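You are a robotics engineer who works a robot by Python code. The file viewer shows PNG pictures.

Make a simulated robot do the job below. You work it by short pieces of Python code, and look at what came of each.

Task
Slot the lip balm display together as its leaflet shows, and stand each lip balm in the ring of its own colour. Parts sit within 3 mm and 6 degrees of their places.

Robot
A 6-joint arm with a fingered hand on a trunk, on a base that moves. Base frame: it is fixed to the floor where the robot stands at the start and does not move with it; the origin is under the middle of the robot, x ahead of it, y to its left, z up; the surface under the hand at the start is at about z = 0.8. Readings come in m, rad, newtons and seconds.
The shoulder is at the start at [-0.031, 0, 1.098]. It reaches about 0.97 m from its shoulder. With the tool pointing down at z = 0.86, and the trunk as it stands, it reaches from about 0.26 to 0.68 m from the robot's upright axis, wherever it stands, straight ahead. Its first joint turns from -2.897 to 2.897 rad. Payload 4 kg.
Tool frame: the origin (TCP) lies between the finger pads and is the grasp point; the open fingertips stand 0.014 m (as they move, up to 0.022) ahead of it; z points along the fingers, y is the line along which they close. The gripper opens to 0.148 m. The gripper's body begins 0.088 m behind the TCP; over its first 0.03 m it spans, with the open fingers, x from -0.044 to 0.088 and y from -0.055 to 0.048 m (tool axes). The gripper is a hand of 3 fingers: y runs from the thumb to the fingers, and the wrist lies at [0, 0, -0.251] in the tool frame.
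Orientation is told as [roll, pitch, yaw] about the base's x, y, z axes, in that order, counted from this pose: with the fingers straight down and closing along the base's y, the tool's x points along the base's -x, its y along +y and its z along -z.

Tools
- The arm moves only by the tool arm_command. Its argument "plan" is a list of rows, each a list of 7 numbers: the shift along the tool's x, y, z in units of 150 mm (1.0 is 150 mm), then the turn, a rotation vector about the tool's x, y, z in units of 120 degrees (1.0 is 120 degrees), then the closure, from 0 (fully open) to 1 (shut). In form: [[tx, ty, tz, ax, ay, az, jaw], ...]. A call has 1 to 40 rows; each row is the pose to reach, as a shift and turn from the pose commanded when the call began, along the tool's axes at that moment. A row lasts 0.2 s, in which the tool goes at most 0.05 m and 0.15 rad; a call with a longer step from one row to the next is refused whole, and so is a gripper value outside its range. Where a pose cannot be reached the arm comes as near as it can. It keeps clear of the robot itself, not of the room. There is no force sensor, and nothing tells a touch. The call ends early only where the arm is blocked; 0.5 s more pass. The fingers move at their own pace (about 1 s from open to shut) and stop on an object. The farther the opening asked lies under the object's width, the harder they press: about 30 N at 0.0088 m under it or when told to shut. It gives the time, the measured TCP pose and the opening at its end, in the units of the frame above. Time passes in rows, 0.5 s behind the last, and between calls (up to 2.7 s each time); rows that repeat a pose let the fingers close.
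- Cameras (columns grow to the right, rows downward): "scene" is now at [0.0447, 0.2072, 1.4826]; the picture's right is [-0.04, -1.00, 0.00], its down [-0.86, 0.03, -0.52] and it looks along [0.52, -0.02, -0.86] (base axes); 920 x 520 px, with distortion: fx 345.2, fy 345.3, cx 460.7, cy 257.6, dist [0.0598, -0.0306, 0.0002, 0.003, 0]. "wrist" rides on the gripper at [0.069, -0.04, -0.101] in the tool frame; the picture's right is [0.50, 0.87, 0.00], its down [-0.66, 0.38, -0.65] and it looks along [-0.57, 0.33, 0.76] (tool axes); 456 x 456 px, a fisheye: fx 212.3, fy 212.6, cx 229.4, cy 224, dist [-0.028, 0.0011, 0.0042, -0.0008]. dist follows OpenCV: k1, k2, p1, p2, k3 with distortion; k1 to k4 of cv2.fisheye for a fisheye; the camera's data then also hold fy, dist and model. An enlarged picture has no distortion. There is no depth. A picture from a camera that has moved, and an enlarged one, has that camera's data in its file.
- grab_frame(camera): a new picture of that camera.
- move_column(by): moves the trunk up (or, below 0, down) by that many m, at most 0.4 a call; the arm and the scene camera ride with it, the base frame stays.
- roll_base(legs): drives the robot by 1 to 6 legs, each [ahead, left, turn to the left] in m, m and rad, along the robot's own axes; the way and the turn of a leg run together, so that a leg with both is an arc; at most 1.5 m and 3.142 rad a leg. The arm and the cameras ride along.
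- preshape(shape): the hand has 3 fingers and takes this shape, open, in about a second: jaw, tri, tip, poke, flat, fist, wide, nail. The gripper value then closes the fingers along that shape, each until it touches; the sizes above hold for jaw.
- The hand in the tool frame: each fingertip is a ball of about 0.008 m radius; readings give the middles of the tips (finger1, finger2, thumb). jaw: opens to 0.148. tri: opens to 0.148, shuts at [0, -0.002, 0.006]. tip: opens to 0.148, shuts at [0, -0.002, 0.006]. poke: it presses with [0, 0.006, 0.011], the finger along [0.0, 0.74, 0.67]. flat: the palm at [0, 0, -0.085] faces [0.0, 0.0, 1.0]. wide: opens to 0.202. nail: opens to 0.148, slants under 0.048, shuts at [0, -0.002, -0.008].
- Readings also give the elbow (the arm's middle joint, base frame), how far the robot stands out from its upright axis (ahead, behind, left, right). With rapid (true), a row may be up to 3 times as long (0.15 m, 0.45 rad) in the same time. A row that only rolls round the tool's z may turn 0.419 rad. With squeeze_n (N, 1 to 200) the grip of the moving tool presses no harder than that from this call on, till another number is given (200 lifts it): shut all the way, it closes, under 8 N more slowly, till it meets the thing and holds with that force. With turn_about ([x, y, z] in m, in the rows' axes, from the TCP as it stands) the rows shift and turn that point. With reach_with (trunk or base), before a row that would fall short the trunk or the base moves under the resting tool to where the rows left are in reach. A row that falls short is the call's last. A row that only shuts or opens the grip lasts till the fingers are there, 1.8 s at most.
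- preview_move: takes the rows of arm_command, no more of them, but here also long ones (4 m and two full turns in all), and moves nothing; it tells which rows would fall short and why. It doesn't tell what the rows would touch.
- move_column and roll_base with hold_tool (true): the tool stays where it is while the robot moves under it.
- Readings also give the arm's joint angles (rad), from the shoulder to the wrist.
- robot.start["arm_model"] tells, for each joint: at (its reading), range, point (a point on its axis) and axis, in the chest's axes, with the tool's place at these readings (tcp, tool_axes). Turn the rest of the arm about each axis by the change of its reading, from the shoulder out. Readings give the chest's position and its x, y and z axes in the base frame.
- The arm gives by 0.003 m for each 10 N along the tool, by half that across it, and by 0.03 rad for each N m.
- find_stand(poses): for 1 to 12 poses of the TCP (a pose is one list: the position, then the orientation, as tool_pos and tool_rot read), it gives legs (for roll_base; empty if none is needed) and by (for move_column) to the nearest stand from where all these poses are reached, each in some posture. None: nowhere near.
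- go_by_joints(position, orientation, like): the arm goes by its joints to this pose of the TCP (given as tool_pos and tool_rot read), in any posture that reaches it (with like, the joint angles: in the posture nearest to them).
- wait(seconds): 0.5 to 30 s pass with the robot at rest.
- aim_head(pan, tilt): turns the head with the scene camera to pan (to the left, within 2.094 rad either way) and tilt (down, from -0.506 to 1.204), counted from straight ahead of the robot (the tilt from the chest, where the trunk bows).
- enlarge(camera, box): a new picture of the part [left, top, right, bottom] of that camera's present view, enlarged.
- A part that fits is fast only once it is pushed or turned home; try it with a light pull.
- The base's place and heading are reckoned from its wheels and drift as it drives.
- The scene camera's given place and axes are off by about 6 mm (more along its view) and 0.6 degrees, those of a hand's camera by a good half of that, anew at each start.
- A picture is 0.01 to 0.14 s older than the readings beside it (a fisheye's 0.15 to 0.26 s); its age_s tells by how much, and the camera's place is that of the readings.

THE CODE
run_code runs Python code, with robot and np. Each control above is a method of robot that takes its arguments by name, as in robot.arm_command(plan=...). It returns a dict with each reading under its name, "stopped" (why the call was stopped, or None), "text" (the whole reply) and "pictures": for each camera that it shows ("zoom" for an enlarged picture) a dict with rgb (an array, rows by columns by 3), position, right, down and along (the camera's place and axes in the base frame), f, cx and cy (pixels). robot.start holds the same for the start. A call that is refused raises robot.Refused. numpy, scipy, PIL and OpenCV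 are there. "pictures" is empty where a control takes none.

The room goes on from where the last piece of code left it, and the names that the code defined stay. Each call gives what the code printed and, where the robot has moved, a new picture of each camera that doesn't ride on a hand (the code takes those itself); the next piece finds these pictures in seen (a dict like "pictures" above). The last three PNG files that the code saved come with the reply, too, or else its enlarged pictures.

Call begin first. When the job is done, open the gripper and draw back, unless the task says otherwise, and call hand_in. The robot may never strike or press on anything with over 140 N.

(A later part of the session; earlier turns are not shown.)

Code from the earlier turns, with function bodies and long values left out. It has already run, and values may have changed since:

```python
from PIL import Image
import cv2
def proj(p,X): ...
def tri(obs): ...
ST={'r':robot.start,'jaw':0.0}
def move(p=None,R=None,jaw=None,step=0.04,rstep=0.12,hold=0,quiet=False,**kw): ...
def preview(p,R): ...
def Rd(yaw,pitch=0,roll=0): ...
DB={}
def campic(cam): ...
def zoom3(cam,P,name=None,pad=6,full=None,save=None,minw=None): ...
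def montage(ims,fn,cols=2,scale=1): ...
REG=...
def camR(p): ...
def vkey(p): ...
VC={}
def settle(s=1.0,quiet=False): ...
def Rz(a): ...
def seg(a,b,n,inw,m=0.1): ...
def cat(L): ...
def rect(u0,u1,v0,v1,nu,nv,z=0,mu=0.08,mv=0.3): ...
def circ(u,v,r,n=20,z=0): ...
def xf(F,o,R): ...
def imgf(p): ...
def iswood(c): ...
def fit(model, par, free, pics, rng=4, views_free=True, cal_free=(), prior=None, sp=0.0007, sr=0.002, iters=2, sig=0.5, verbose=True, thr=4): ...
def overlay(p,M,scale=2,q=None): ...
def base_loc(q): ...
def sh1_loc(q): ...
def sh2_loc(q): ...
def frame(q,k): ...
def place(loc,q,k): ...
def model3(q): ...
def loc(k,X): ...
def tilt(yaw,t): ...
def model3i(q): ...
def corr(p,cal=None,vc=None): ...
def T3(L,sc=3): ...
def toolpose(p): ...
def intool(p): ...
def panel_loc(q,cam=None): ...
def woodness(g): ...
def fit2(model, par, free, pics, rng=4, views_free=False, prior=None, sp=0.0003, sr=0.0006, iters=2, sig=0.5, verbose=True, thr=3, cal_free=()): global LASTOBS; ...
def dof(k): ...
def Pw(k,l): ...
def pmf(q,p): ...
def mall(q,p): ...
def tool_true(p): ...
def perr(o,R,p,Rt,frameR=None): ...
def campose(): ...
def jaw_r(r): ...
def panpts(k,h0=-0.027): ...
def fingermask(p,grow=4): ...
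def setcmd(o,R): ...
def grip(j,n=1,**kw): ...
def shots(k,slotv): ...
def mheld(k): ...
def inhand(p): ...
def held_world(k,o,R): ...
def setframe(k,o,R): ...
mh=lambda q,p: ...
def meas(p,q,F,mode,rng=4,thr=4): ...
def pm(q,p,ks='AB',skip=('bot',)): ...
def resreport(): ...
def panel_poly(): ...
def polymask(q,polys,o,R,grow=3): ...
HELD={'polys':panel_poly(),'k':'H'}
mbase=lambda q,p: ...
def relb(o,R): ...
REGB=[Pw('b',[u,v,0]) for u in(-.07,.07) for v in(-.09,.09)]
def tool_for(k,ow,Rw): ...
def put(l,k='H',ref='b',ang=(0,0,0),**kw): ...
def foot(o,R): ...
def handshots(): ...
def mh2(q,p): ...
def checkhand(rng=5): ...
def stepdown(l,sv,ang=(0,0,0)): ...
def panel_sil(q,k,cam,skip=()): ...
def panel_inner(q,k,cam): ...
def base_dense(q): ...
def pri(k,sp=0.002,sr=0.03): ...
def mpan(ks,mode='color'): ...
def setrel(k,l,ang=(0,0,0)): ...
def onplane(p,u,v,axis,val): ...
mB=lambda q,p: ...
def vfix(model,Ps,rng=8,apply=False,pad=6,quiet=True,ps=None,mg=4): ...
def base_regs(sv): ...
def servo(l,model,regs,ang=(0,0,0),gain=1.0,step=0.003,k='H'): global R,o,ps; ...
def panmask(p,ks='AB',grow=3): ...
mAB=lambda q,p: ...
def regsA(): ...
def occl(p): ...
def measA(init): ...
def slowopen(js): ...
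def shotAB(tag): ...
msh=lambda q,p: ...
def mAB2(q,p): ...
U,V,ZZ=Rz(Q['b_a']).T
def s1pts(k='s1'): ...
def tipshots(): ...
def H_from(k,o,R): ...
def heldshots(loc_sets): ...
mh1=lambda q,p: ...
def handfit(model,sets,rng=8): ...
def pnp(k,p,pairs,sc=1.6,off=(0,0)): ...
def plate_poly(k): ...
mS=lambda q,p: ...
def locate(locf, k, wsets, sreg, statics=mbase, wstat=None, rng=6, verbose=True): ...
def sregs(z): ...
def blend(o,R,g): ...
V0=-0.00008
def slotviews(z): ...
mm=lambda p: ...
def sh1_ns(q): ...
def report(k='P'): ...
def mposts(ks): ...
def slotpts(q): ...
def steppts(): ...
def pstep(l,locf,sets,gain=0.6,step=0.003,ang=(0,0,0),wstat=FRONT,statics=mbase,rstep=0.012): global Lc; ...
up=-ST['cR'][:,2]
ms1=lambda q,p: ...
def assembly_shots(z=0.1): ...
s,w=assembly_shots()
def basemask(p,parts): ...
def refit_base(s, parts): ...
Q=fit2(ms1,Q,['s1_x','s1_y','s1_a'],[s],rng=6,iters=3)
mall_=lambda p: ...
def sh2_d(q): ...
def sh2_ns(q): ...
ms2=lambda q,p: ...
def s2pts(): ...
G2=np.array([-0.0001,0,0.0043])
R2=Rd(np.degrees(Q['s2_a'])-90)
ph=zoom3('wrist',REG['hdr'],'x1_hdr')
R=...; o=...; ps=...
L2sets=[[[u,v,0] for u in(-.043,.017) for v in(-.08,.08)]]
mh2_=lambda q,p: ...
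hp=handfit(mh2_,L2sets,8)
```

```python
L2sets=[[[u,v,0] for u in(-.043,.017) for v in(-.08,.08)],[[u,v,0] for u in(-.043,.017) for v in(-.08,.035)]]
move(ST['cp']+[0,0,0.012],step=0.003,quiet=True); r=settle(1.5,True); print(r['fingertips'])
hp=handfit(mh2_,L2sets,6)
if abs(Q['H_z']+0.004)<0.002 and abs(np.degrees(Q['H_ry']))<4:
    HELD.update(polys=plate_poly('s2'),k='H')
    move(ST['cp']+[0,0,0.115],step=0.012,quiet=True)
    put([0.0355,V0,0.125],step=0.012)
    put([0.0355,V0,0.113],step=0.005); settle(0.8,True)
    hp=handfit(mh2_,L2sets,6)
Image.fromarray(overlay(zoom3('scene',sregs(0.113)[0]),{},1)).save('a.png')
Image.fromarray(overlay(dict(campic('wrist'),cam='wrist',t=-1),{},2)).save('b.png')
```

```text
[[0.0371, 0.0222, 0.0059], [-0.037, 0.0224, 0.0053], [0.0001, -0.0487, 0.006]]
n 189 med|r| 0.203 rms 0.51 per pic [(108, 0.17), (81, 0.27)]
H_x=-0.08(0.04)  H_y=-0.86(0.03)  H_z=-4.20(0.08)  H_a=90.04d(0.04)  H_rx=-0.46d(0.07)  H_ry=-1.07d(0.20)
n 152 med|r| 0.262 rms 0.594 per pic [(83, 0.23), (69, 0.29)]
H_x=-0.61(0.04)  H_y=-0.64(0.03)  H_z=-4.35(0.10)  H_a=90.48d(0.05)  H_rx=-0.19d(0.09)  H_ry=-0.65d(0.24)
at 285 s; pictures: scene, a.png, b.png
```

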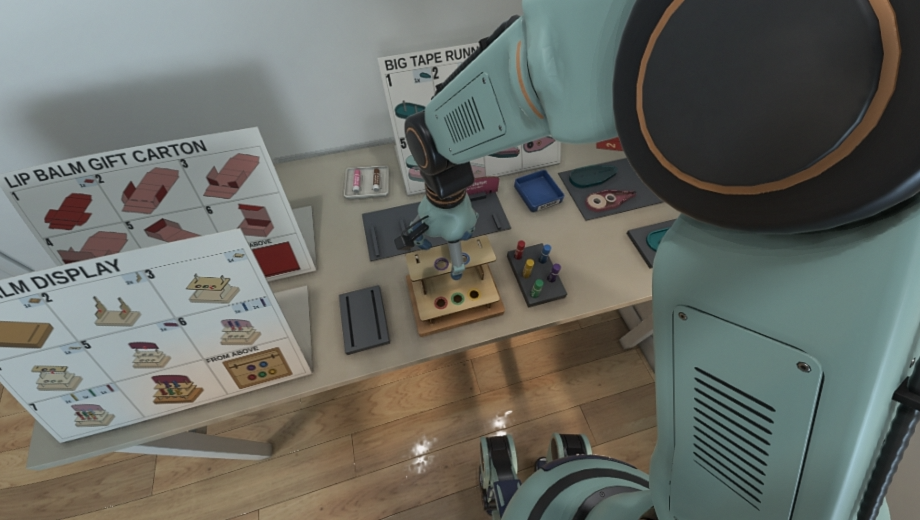

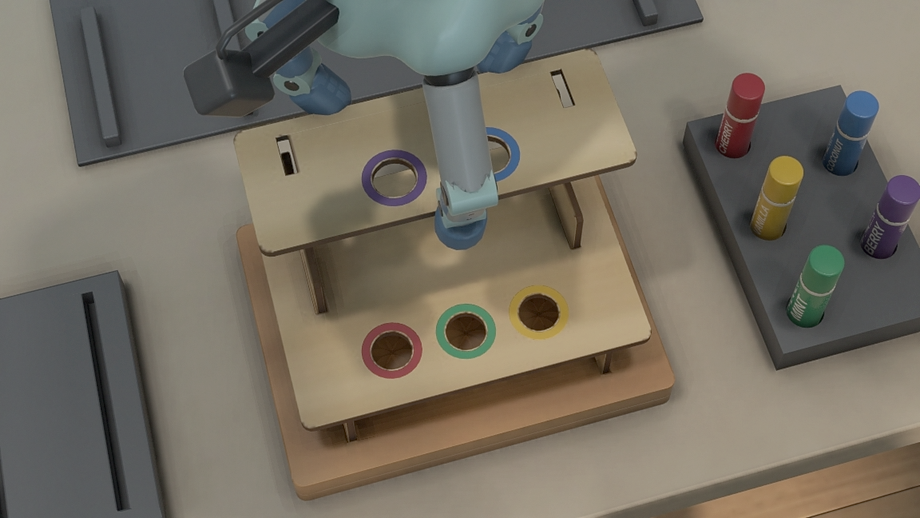

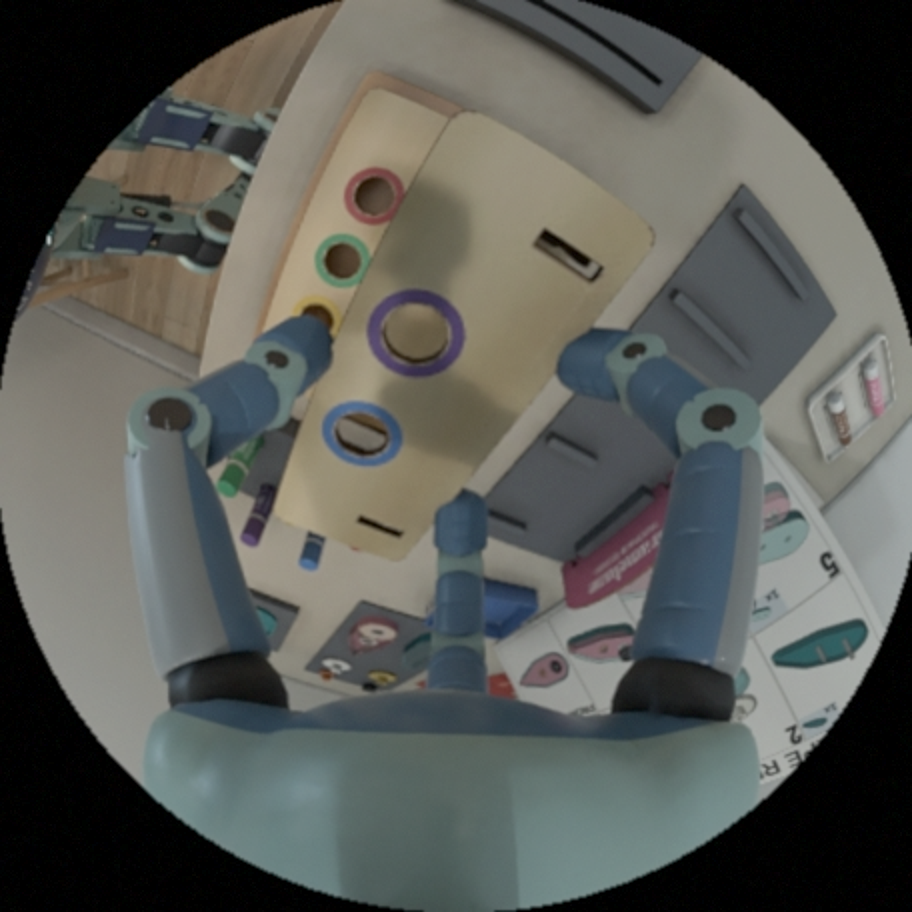

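```python
sl,sp=Q['s2_sl']/2,Q['s2_sp']/2
RINGS1=lambda: [[Pw('s1',[u,v,0]) for u in(-.08,-.038) for v in(-.02,.085)]]
Lc=locate(sh2_ns,'P',L2sets,sregs(0.113),wstat=RINGS1(),statics=ms1); report()
blend(Lc['o'],Lc['R'],0.9)
pstep([0.0353,V0,0.107],sh2_ns,L2sets,gain=0.6,wstat=RINGS1(),statics=ms1)
pstep([0.0353,V0,0.1035],sh2_ns,L2sets,gain=0.5,wstat=RINGS1(),statics=ms1)
def slotviews(z):
    a=zoom3('scene',[Pw('b',[0.035,0.06,z])],minw=60); d=zoom3('scene',[Pw('b',[0.035,-0.06,z])],minw=60); b=zoom3('wrist',[Pw('b',[u,0.06,z]) for u in(0.02,0.05)]); c=zoom3('wrist',[Pw('b',[u,-0.06,z]) for u in(0.02,0.05)])
    montage([overlay(a,{},1)[30:486,232:688],overlay(d,{},1)[30:486,232:688],overlay(b,{},1),overlay(c,{},1)],'a.png',2,1.2)
slotviews(0.1)
mm=lambda p:{**ms1(Q,p),**place(sh2_d,Q,'P')}
montage([overlay(Lc['Wb'][0],mm(0),1),overlay(Lc['S'][0],mm(0),1)],'b.png',2,0.8)
```

```text
n [57, 47, 57, 72] med 0.17 part (array([ 32.41,  -0.3 , 113.28]), array([0.07, 0.64, 0.22])) tool-cmd [-3.28 -0.68  0.61] [-0.34  0.15 -0.19] corr [ 0.5 -0.6  0.6]
    inhand [-0.57 -0.64 -4.59] [90.45 -0.09 -0.29]
    slot ends [[23.0, -60.6, 109.3], [42.2, -60.5, 109.1], [22.5, 59.9, 109.5], [41.7, 60.0, 109.2]]
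n [55, 48, 66, 71] med 0.15 part (array([ 35.77,   0.13, 107.61]), array([-0.15, -0.48, -0.01])) tool-cmd [0.53 0.2  0.59] [ 0.25 -0.2   0.22] corr [ 0.1 -0.1 -0.5]
    inhand [-0.58 -0.71 -4.64] [90.21 -0.52 -0.21]
    slot ends [[26.2, -60.1, 103.7], [45.4, -60.1, 103.9], [26.2, 60.4, 103.4], [45.4, 60.4, 103.5]]
n [57, 48, 65, 69] med 0.18 part (array([ 34.91,   0.47, 103.15]), array([-0.15, -0.19, -0.  ])) tool-cmd [-0.39  0.57 -0.35] [-0.18 -0.07  0.01] corr [ 0.6  0.8 -0.4]
    inhand [-0.59 -0.71 -4.64] [90.21 -0.5  -0.17]
    slot ends [[25.3, -59.8, 99.3], [44.5, -59.8, 99.3], [25.3, 60.7, 99.0], [44.5, 60.7, 99.0]]
at 288 s; pictures: scene, a.png, b.png
```

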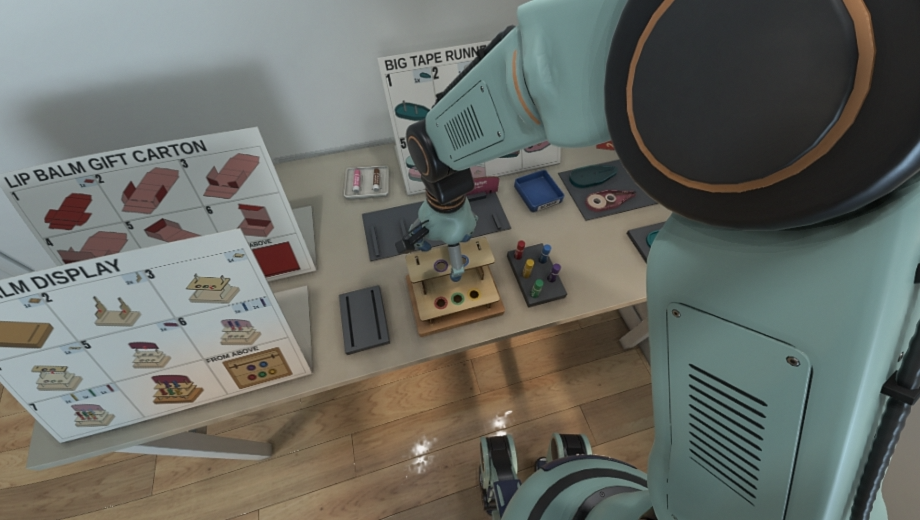

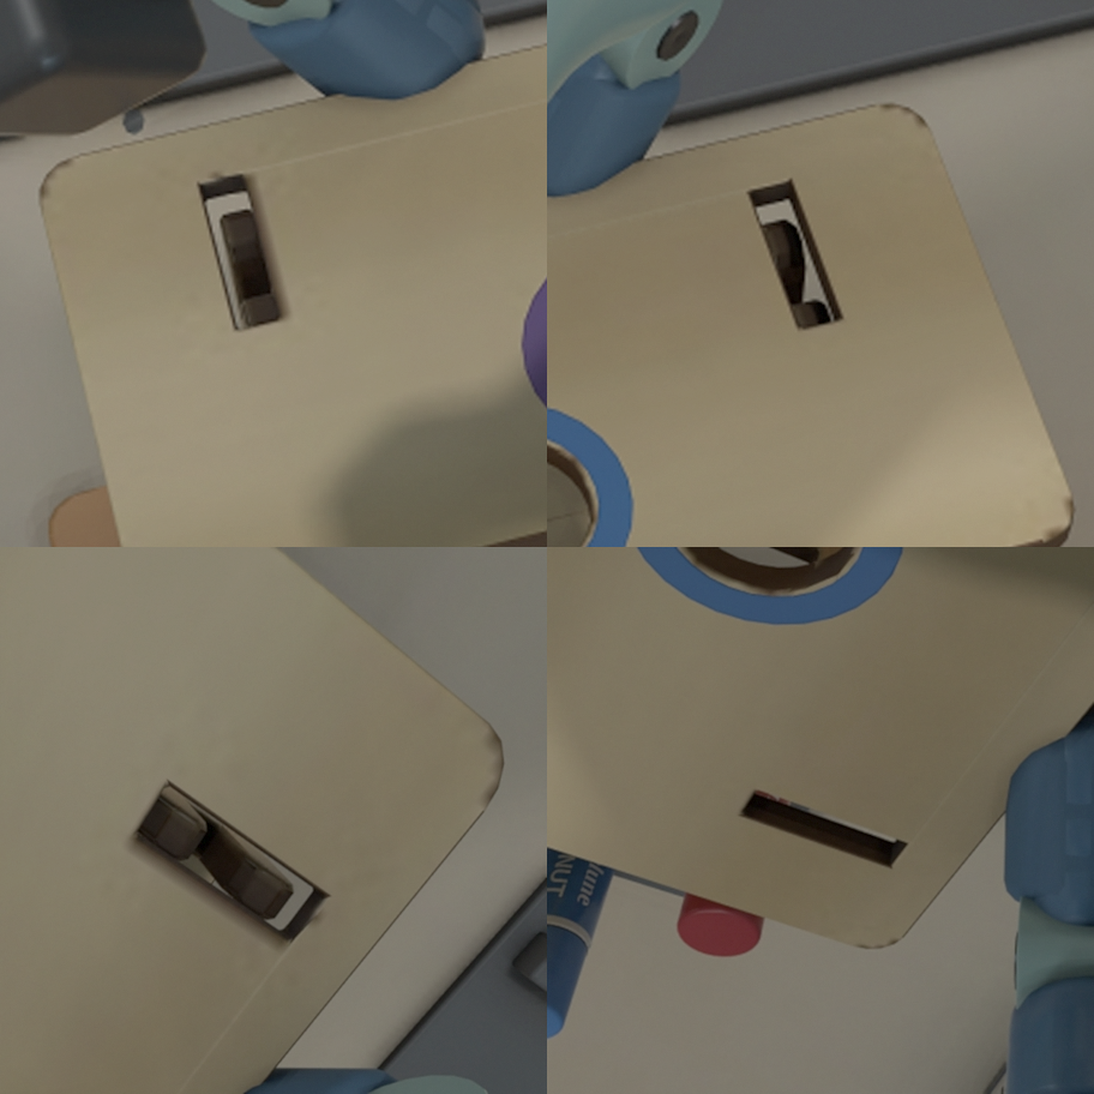

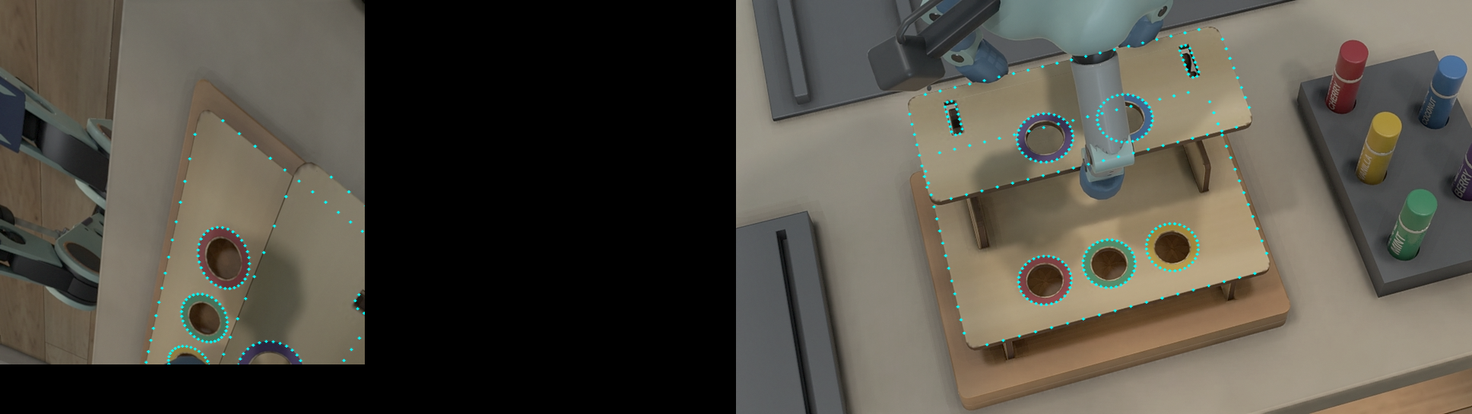

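```python
def guarded(zs,u,locf,sets,v=None,gain=0.4,step=0.0015,**kw):
    for z in zs:
        h=np.array([Q['H_rx'],Q['H_ry']]); hz=Q['H_z']
        pstep([u,V0 if v is None else v,z],locf,sets,gain=gain,step=step,**kw)
        if np.degrees(np.abs(h-[Q['H_rx'],Q['H_ry']])).max()>1.0 or abs(hz-Q['H_z'])>0.0006: print('slip at',z); return False
    return True
ok=guarded((0.101,0.0985,0.0955),0.0352,sh2_ns,L2sets,wstat=RINGS1(),statics=ms1)
slotviews(0.097)
```

```text
n [59, 49, 64, 67] med 0.17 part (array([ 34.56,  -0.43, 101.06]), array([-0.18, -0.19, -0.02])) tool-cmd [-0.65 -0.33  0.07] [-0.17 -0.1  -0.02] corr [ 0.7 -0.  -0.4]
    inhand [-0.6  -0.72 -4.63] [90.21 -0.54 -0.27]
    slot ends [[24.9, -60.7, 97.2], [44.1, -60.7, 97.3], [25.0, 59.8, 96.8], [44.2, 59.8, 96.9]]
n [57, 52, 63, 67] med 0.2 part (array([35.52, -0.74, 98.32]), array([-0.19, -0.1 , -0.06])) tool-cmd [ 0.3  -0.63 -0.17] [-0.2  -0.12 -0.05] corr [-0.4  0.3  0.7]
    inhand [-0.57 -0.71 -4.62] [90.21 -0.56 -0.31]
    slot ends [[25.9, -61.0, 94.5], [45.1, -61.0, 94.5], [26.0, 59.5, 94.1], [45.2, 59.5, 94.1]]
n [64, 52, 62, 70] med 0.18 part (array([35.39, -0.59, 95.83]), array([-0.02,  0.35, -0.03])) tool-cmd [ 0.21 -0.51  0.35] [-0.07  0.22 -0.02] corr [-0.4 -1.2 -0.7]
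    inhand [-0.57 -0.71 -4.61] [90.19 -0.54 -0.26]
    slot ends [[25.7, -60.8, 91.9], [44.9, -60.8, 91.8], [25.8, 59.7, 91.9], [45.0, 59.6, 91.7]]
at 292 s; pictures: scene, a.png
```

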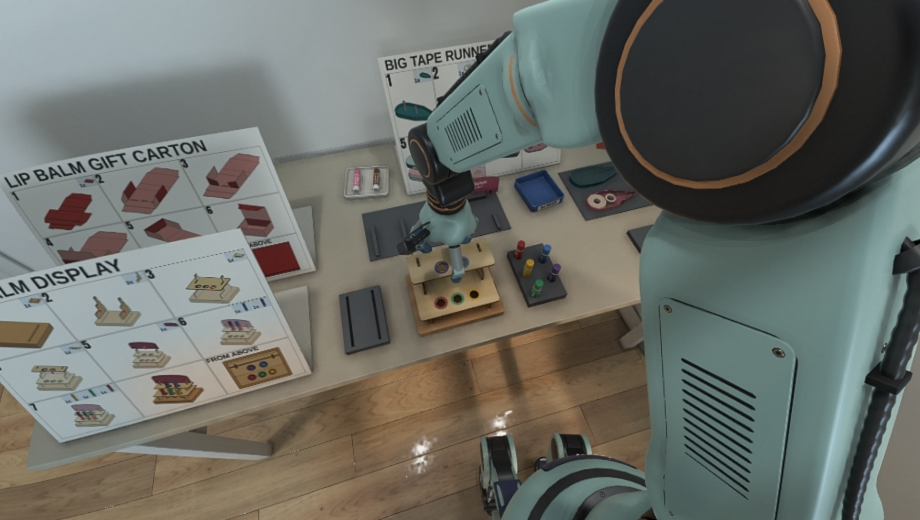

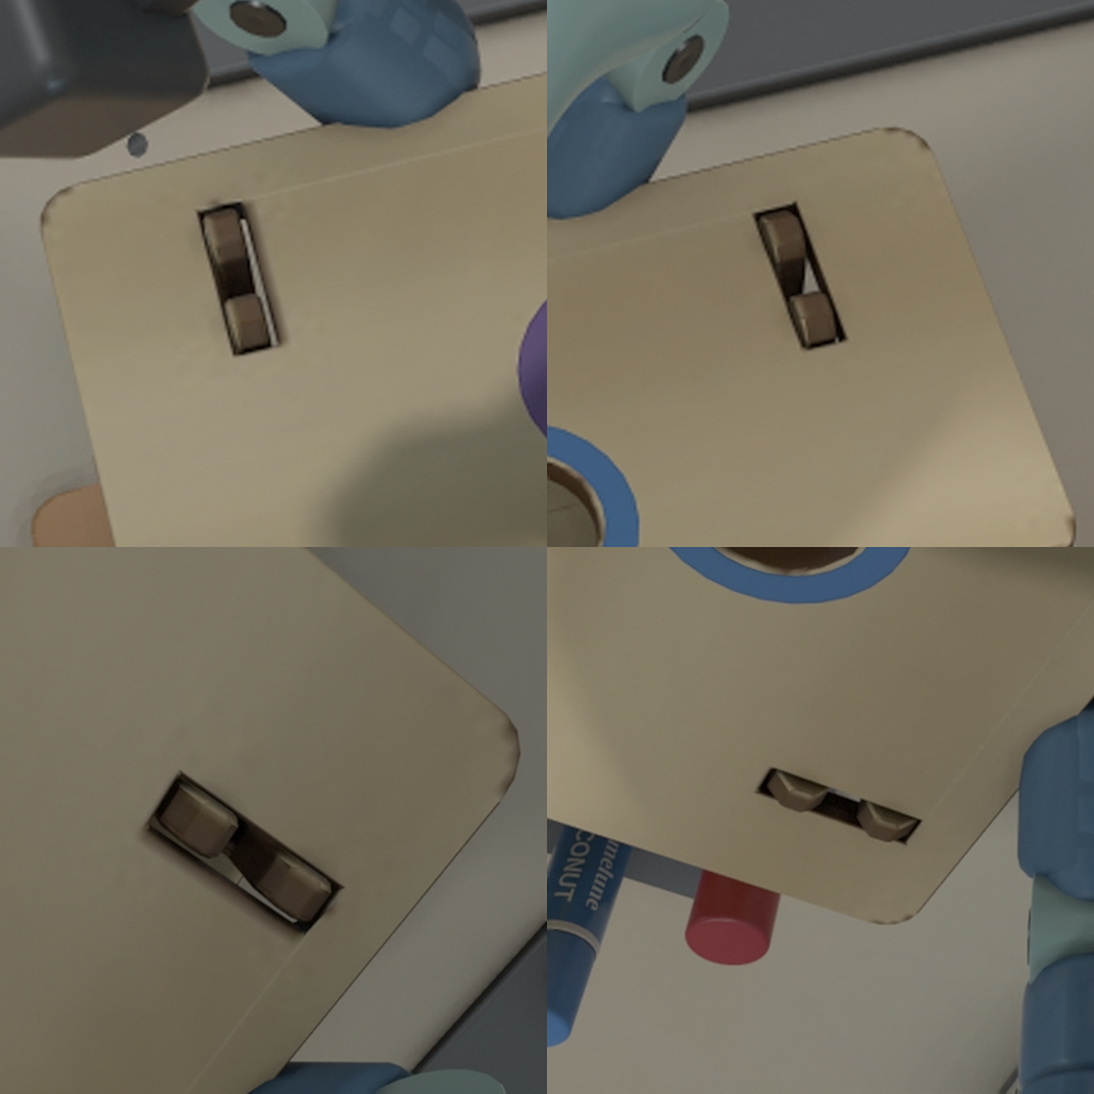

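```python
ok=guarded((0.090,0.082,0.074,0.067,0.063),0.0352,sh2_ns,L2sets,wstat=RINGS1(),statics=ms1,step=0.002)
if ok: ok=guarded((0.0608,),0.0352,sh2_ns,L2sets,wstat=RINGS1(),statics=ms1,step=0.001,gain=0)
Image.fromarray(overlay(Lc['S'][0],{},1)).save('b.png')
```

```text
n [61, 52, 66, 69] med 0.17 part (array([35.84,  0.21, 88.96]), array([ 0.01,  0.35, -0.02])) tool-cmd [ 0.65  0.29 -1.04] [-0.04  0.36 -0.01] corr [ 1.   0.2 -0.1]
    inhand [-0.59 -0.69 -4.61] [90.21 -0.56 -0.25]
    slot ends [[26.2, -60.0, 85.0], [45.4, -60.0, 84.9], [26.2, 60.5, 85.0], [45.4, 60.5, 84.9]]
n [61, 54, 60, 66] med 0.18 part (array([35.35,  0.25, 82.41]), array([ 0.23,  0.  , -0.03])) tool-cmd [0.17 0.31 0.41] [ 0.18 -0.05  0.01] corr [1.3 0.7 0.2]
    inhand [-0.58 -0.71 -4.61] [90.18 -0.55 -0.24]
    slot ends [[25.7, -60.0, 78.2], [44.9, -60.0, 78.2], [25.8, 60.5, 78.7], [45.0, 60.5, 78.7]]
n [62, 54, 56, 68] med 0.18 part (array([35.64,  0.4 , 73.97]), array([0.3 , 0.01, 0.01])) tool-cmd [ 0.45  0.44 -0.01] [ 0.21 -0.03  0.  ] corr [-0.1  0.4 -0.3]
    inhand [-0.61 -0.72 -4.64] [90.2  -0.5  -0.11]
    slot ends [[26.0, -59.8, 69.7], [45.3, -59.8, 69.7], [26.0, 60.7, 70.3], [45.2, 60.7, 70.3]]
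n [65, 56, 55, 68] med 0.2 part (array([35.26,  0.45, 68.12]), array([ 0.23, -0.07, -0.03])) tool-cmd [0.06 0.5  1.03] [ 0.22  0.06 -0.02] corr [ 0.4 -1.1  0.8]
    inhand [-0.63 -0.71 -4.55] [90.2  -0.52 -0.2 ]
    slot ends [[25.6, -59.8, 63.9], [44.8, -59.8, 63.9], [25.7, 60.7, 64.4], [44.9, 60.7, 64.4]]
n [66, 56, 54, 68] med 0.19 part (array([35.34,  0.13, 63.37]), array([ 0.24, -0.05, -0.01])) tool-cmd [0.13 0.21 0.4 ] [ 0.21  0.   -0.  ] corr [ 0.6 -0.8 -0.1]
    inhand [-0.62 -0.7  -4.62] [90.2  -0.53 -0.15]
    slot ends [[25.7, -60.1, 59.1], [44.9, -60.1, 59.1], [25.7, 60.4, 59.6], [44.9, 60.4, 59.6]]
n [64, 57, 55, 67] med 0.18 part (array([35.3 ,  0.15, 61.33]), array([-0.  ,  0.35, -0.03])) tool-cmd [0.11 0.19 0.3 ] [ 0.13  0.08 -0.03] corr [ 0.  -0.2  0.2]
    inhand [-0.64 -0.69 -4.42] [90.2  -0.7   0.25]
    slot ends [[25.6, -60.1, 57.4], [44.8, -60.1, 57.3], [25.7, 60.4, 57.4], [44.9, 60.4, 57.3]]
at 302 s; pictures: scene, b.png
```

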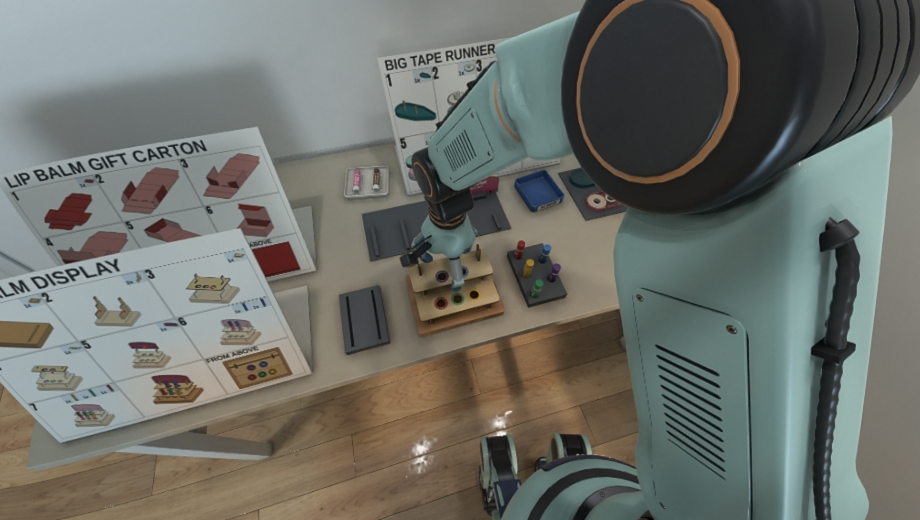

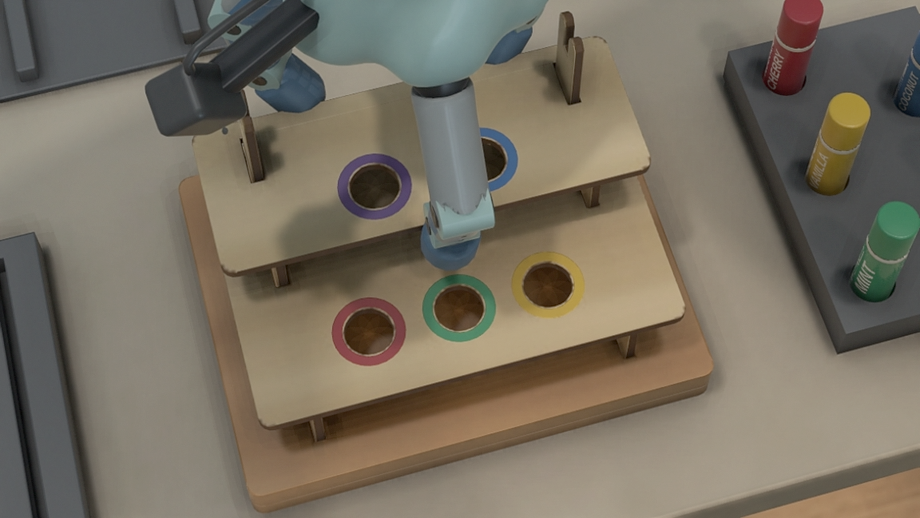

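```python
r=slowopen((0.5,0.46,0.43,0.4,0.36,0.32,0.28)); HELD.clear()
move(ST['cp']+[0,0,0.03],step=0.008,quiet=True)
move(ST['cp']+[0,0,0.08],step=0.02,quiet=True)
setrel('s2',[0.0353,0.0001,0.0613])
HD=[Pw('b',[0.262,v,z]) for v in(-0.19,-0.02) for z in(-0.018,0.04)]
out=[]
move(Pw('b',[0.17,-0.10,0.13]),Rd(-16),jaw=0.0,quiet=True); settle(0.7,True)
out.append(zoom3('wrist',HD,'y1_hdr',pad=2))
move(Pw('b',[0.19,-0.06,0.12]),Rd(-60),quiet=True); settle(0.7,True)
out.append(zoom3('wrist',HD,'y2_hdr',pad=2))
move(Pw('b',[0.19,-0.16,0.12]),Rd(25),quiet=True); settle(0.7,True)
out.append(zoom3('wrist',HD,'y3_hdr',pad=2))
s,w=assembly_shots()
montage([overlay(p,{},2) for p in out],'a.png',2,0.8); Image.fromarray(overlay(s,{},1)).save('b.png')
```

```text
at 318 s; pictures: scene, a.png, b.png
```

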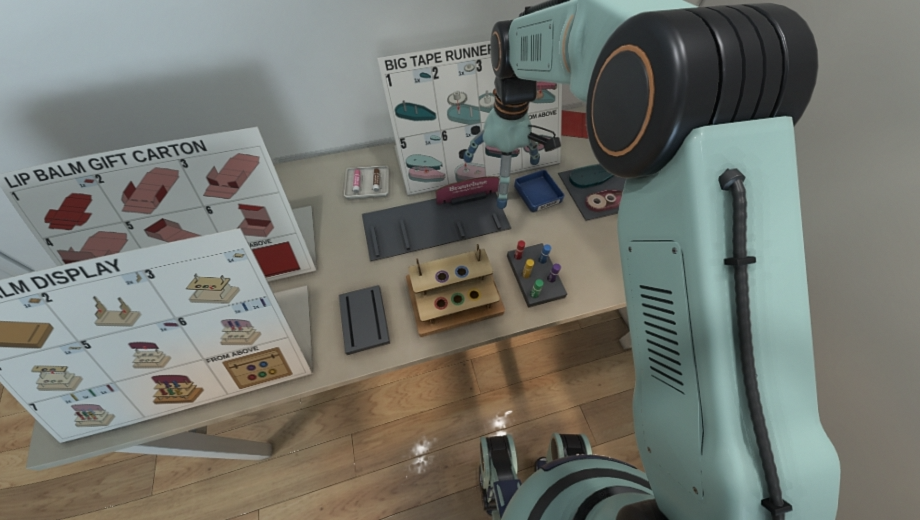

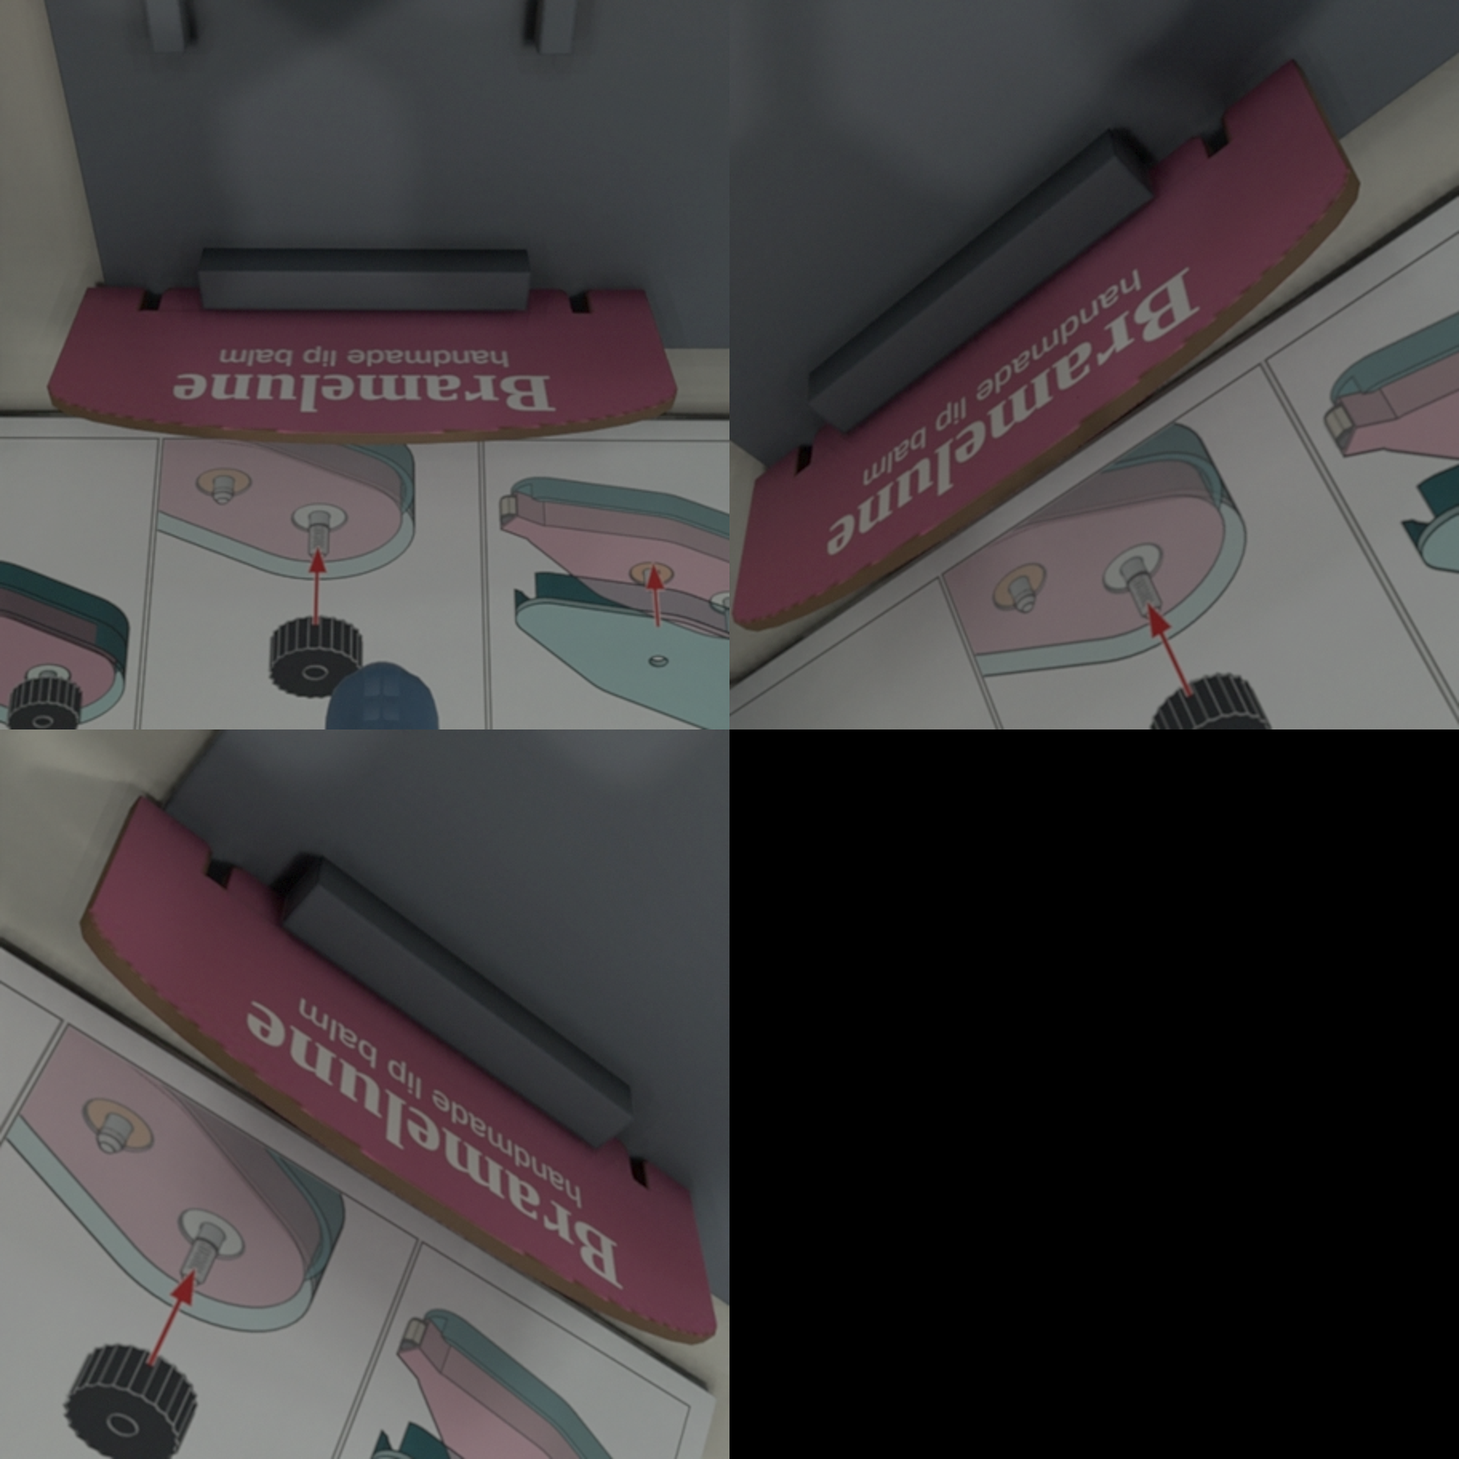

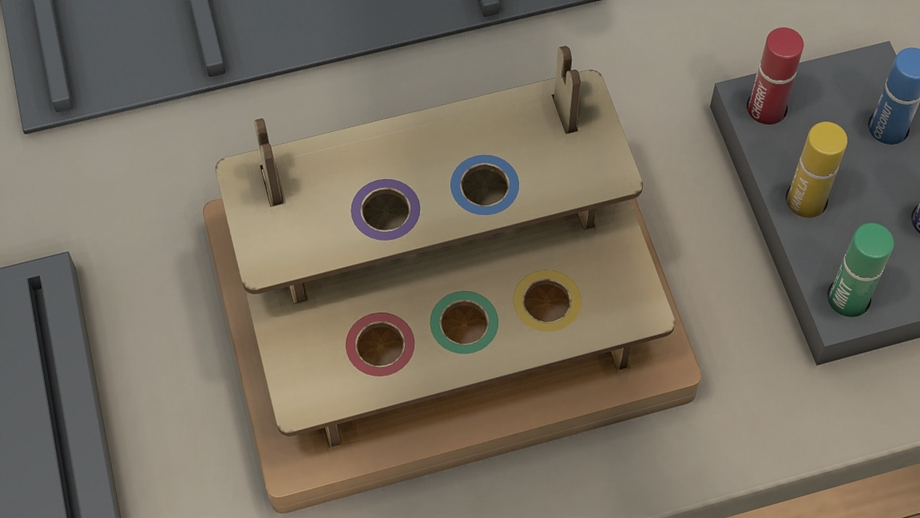

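```python
def T16(L):
    off={'y1_hdr':(0,0),'y2_hdr':(729.6,0),'y3_hdr':(0,729.6)}
    return tri([(corr(DB[n]),(u-off[n][0]+.5)/1.6-.5,(v-off[n][1]+.5)/1.6-.5) for n,u,v in L])
a,b,c='y1_hdr','y2_hdr','y3_hdr'
HPk=dict(botR=[(a,88,289),(b,757,471),(c,142,797)],botL=[(a,644,291),(b,1292,62),(c,690,1190)],
 nRo=[(a,141,309),(b,795,477),(c,206,875)],nRi=[(a,160,310),(b,810,465),(c,227,890)],
 nLi=[(a,571,312),(b,1207,159),(c,633,1177)],nLo=[(a,591,313),(b,1229,141),(c,647,1187)],
 shR=[(a,48,386),(b,733,615),(c,90,916)],shL=[(a,676,389),(b,1349,177),(c,715,1325)],
 holdR=[(a,199,270),(b,810,398),(c,325,890)],holdL=[(a,530,272),(b,1112,160),(c,633,1117)])
HX={}
for k,L in HPk.items():
    X,res=T16(L); HX[k]=X; print(k,X,loc('b',X)*1000,res)
uu=np.mean([loc('b',HX[k])[0] for k in('nRo','nRi','nLi','nLo','botR','botL')])
for u,v in((362,432),(250,429),(150,419),(100,410),(70,400),(480,430),(580,421),(630,411),(660,401)):
    print(onplane(corr(DB[a]),(u+.5)/1.6-.5,(v+.5)/1.6-.5,0,uu))
```

```text
botR [0.6502 0.0884 0.8029] [ 252.7222 -184.5778  -15.6622] [1.23, 0.99, 0.25]
botL [0.6109 0.2424 0.8056] [251.9656 -25.5831 -12.9476] [0.59, 0.74, 0.96]
nRo [0.6451 0.1046 0.8164] [ 251.7208 -167.5696   -2.1062] [0.49, 0.75, 0.56]
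nRi [0.6441 0.1097 0.8161] [ 252.0096 -162.4581   -2.4589] [0.53, 0.6, 0.64]
nLi [0.6161 0.221  0.8165] [251.8601 -47.6337  -2.039 ] [0.27, 0.45, 0.55]
nLo [0.6151 0.2263 0.8161] [252.1494 -42.2802  -2.4516] [0.66, 0.34, 0.66]
shR [0.65   0.0883 0.8496] [ 252.4726 -184.6346   31.0921] [0.27, 0.34, 0.08]
shL [0.6114 0.2425 0.8497] [252.5269 -25.6855  31.2044] [0.61, 0.97, 0.74]
holdR [0.628 0.12  0.816] [ 238.8908 -148.57     -2.5413] [0.87, 0.53, 0.44]
holdL [0.6068 0.2052 0.8167] [239.0094 -60.7201  -1.8584] [0.72, 0.72, 0.5]
[ 252.0713 -104.3832   48.2011]
[ 252.0713 -131.4936   47.2669]
[ 252.0713 -156.3376   43.7319]
[ 252.0713 -169.3      40.4258]
[ 252.0713 -177.6335   36.6359]
[252.0713 -75.889   47.3171]
[252.0713 -51.2618  43.881 ]
[252.0713 -38.3912  40.0646]
[252.0713 -30.2185  36.1878]
at 318 s; pictures: none, as the robot has not moved
```

```python
pink=lambda g:(g[...,0]-g[...,1])
Q.update(hd_w=0.1595,hd_nd=0.0132,hd_sp=0.120,hd_nw=0.0052)
TXT={}
def hdr_loc(q):
    x=-0.002; w=q['hd_w']/2; L=[]
    for s in(-1,1):
        L.append(seg([x,s*w,0.003],[x,s*w,0.044],10,[0,-s,0],0.05))
        c=s*q['hd_sp']/2; n=q['hd_nw']/2
        L.append(seg([x,s*(w-0.002),0],[x,c+s*(n+0.003),0],5,[0,0,1],0.05))
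        L.append(seg([x,c-s*(n+0.003),0],[x,s*(0.047 if not q.get('hd_free') else 0.0),0],3 if not q.get('hd_free') else 10,[0,0,1],0.05))
        for t in(-1,1): L.append(seg([x,c+t*n,0.003],[x,c+t*n,q['hd_nd']-0.001],4,[0,t,0],0.05))
        L.append(seg([x,c-n,q['hd_nd']],[x,c+n,q['hd_nd']],2,[0,0,1],0.3))
    d=dict(out=(cat(L),pink,1.0))
    if TXT: d['txt']=(TXT['F'],lambda g:g[...,1],0.5)
    return d
setrel('hd',[0.254,-0.105,-0.0155])
mhd=lambda q,p:place(hdr_loc,q,'hd')
hpics=[DB[n] for n in('y1_hdr','y2_hdr','y3_hdr')]
sh=zoom3('scene',HD,'ys_hdr',pad=3); sh['mask']=fingermask(sh,2)
for p in hpics: fit2(mhd,Q,[],[p],rng=6,iters=2,views_free=True,sp=0.001,sr=0.001,verbose=False)
Q=fit2(mhd,Q,dof('hd')+['hd_w','hd_nd','hd_sp','hd_nw'],hpics+[sh],rng=4,iters=3,views_free='wrist',sp=0.001,sr=0.001,prior=pri('hd',.003,.03)); print(relb(*frame(Q,'hd')))
def rectify(p,k='hd',res=0.00015):
    vv=np.arange(0.085,-0.085,-res); zz=np.arange(0.07,-0.003,-res); Vv,Zz=np.meshgrid(vv,zz)
    o_,R_=frame(Q,k); X=np.stack([np.full(Vv.size,-0.002),Vv.ravel(),Zz.ravel()],1)@R_.T+o_
    uv=proj(corr(p),X).astype(np.float32).reshape(*Vv.shape,2)
    return cv2.remap(p['rgb'],uv[...,0],uv[...,1],cv2.INTER_CUBIC),vv,zz
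rs=[rectify(p)[0] for p in hpics+[sh]]
montage(rs,'a.png',1,0.75); montage([overlay(p,mhd(Q,0)) for p in hpics],'b.png',2,0.8)
```

```text
n 212 med|r| 0.138 rms 0.251 per pic [(54, 0.13), (50, 0.17), (53, 0.09), (55, 0.16)]
hd_x=632.66(0.55)  hd_y=165.82(0.06)  hd_z=804.19(0.63)  hd_a=13.93d(0.07)  hd_rx=0.03d(0.09)  hd_ry=0.12d(0.18)  hd_w=160.05(0.20)  hd_nd=11.68(0.12)  hd_sp=121.23(0.16)  hd_nw=5.61(0.06)
(array([ 254.51, -105.2 ,  -14.33]), array([ 0.03,  0.12, -0.12]))
at 318 s; pictures: a.png, b.png
```

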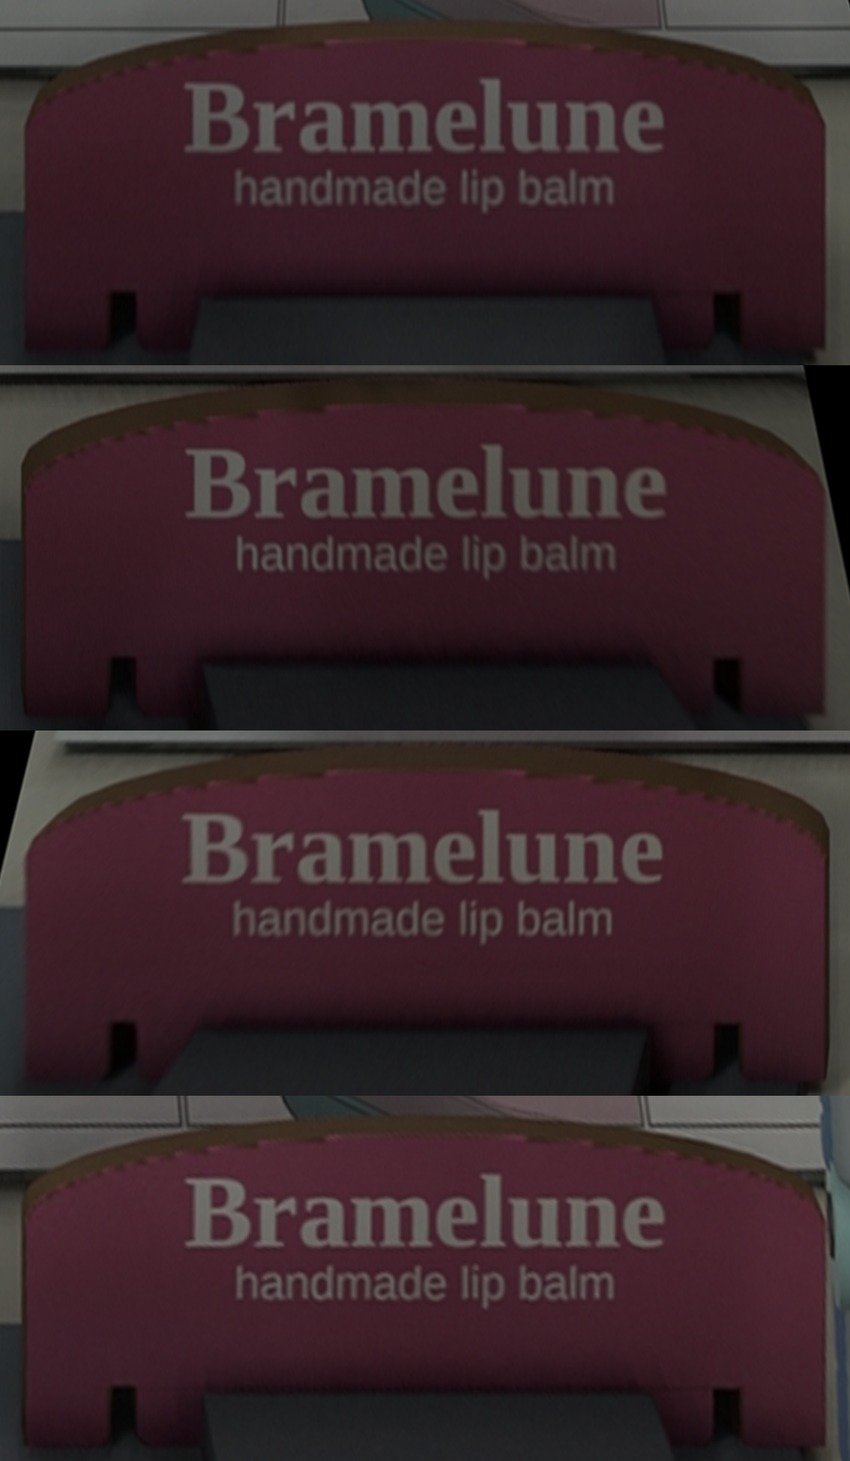

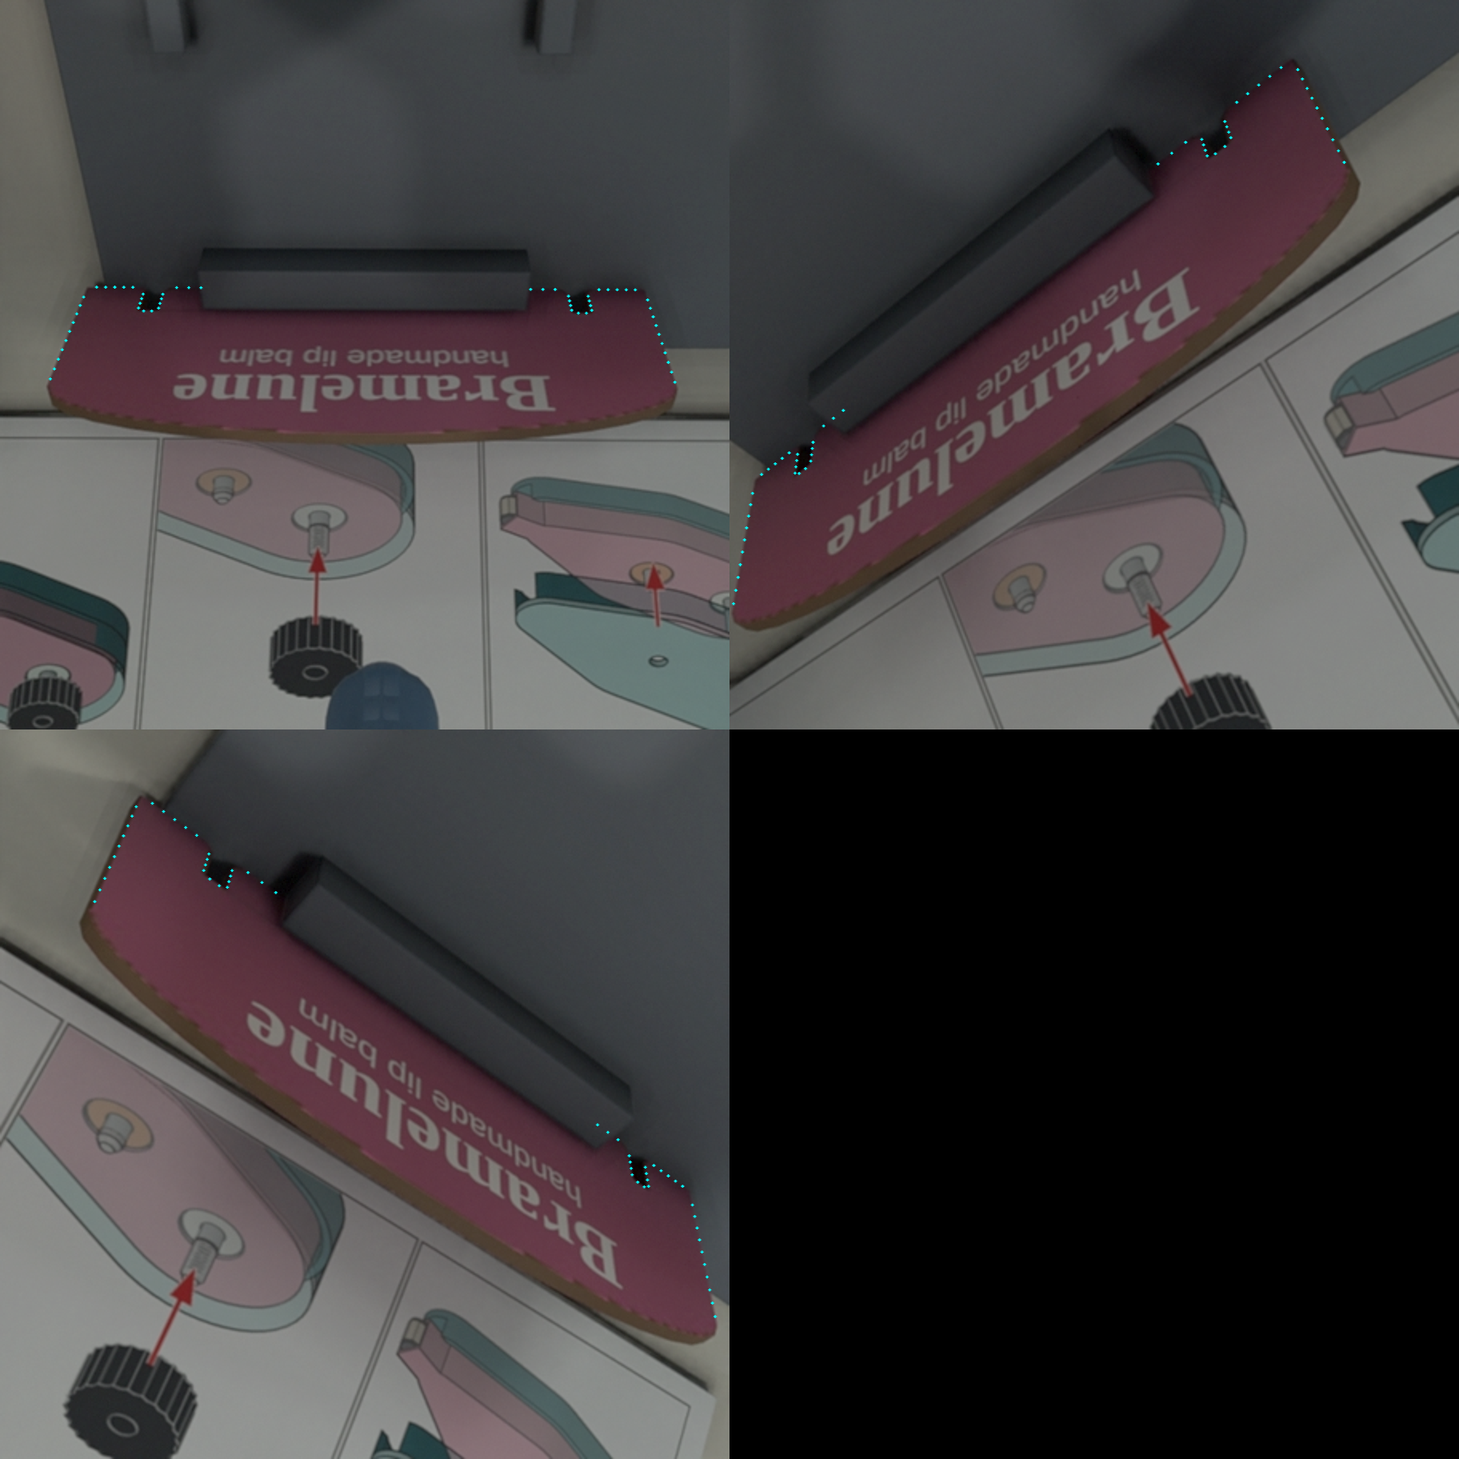

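```python
def hdr_loc(q):
    x=q['hd_ox']; w=q['hd_w']/2; L=[]
    for s in(-1,1):
        L.append(seg([x,s*w,0.003],[x,s*w,0.044],10,[0,-s,0],0.05))
        c=s*q['hd_sp']/2; n=q['hd_nw']/2
        L.append(seg([x,s*(w-0.002),0],[x,c+s*(n+0.003),0],5,[0,0,1],0.05))
        L.append(seg([x,c-s*(n+0.003),0],[x,s*(0.047 if not TXT.get('free') else 0.0),0],3 if not TXT.get('free') else 12,[0,0,1],0.05))
        for t in(-1,1): L.append(seg([x,c+t*n,0.003],[x,c+t*n,q['hd_nd']-0.001],4,[0,t,0],0.05))
        L.append(seg([x,c-n,q['hd_nd']],[x,c+n,q['hd_nd']],2,[0,0,1],0.3))
    d=dict(out=(cat(L),pink,1.0))
    if 'F' in TXT:
        F=TXT['F']; d['txt']=((F[0]+[0,q['hd_tv'],q['hd_tz']],F[1],F[2]),lambda g:g[...,1],0.5)
    return d
im,vv,zz=rectify(hpics[0]); g=gaussian_filter(im[...,1].astype(float),1.2)
from skimage import measure if False else None
```

```text
Traceback (most recent call last):
  File "code93", line 16
    from skimage import measure if False else None
                                ^^
SyntaxError: invalid syntax
at 318 s; pictures: none, as the robot has not moved
```

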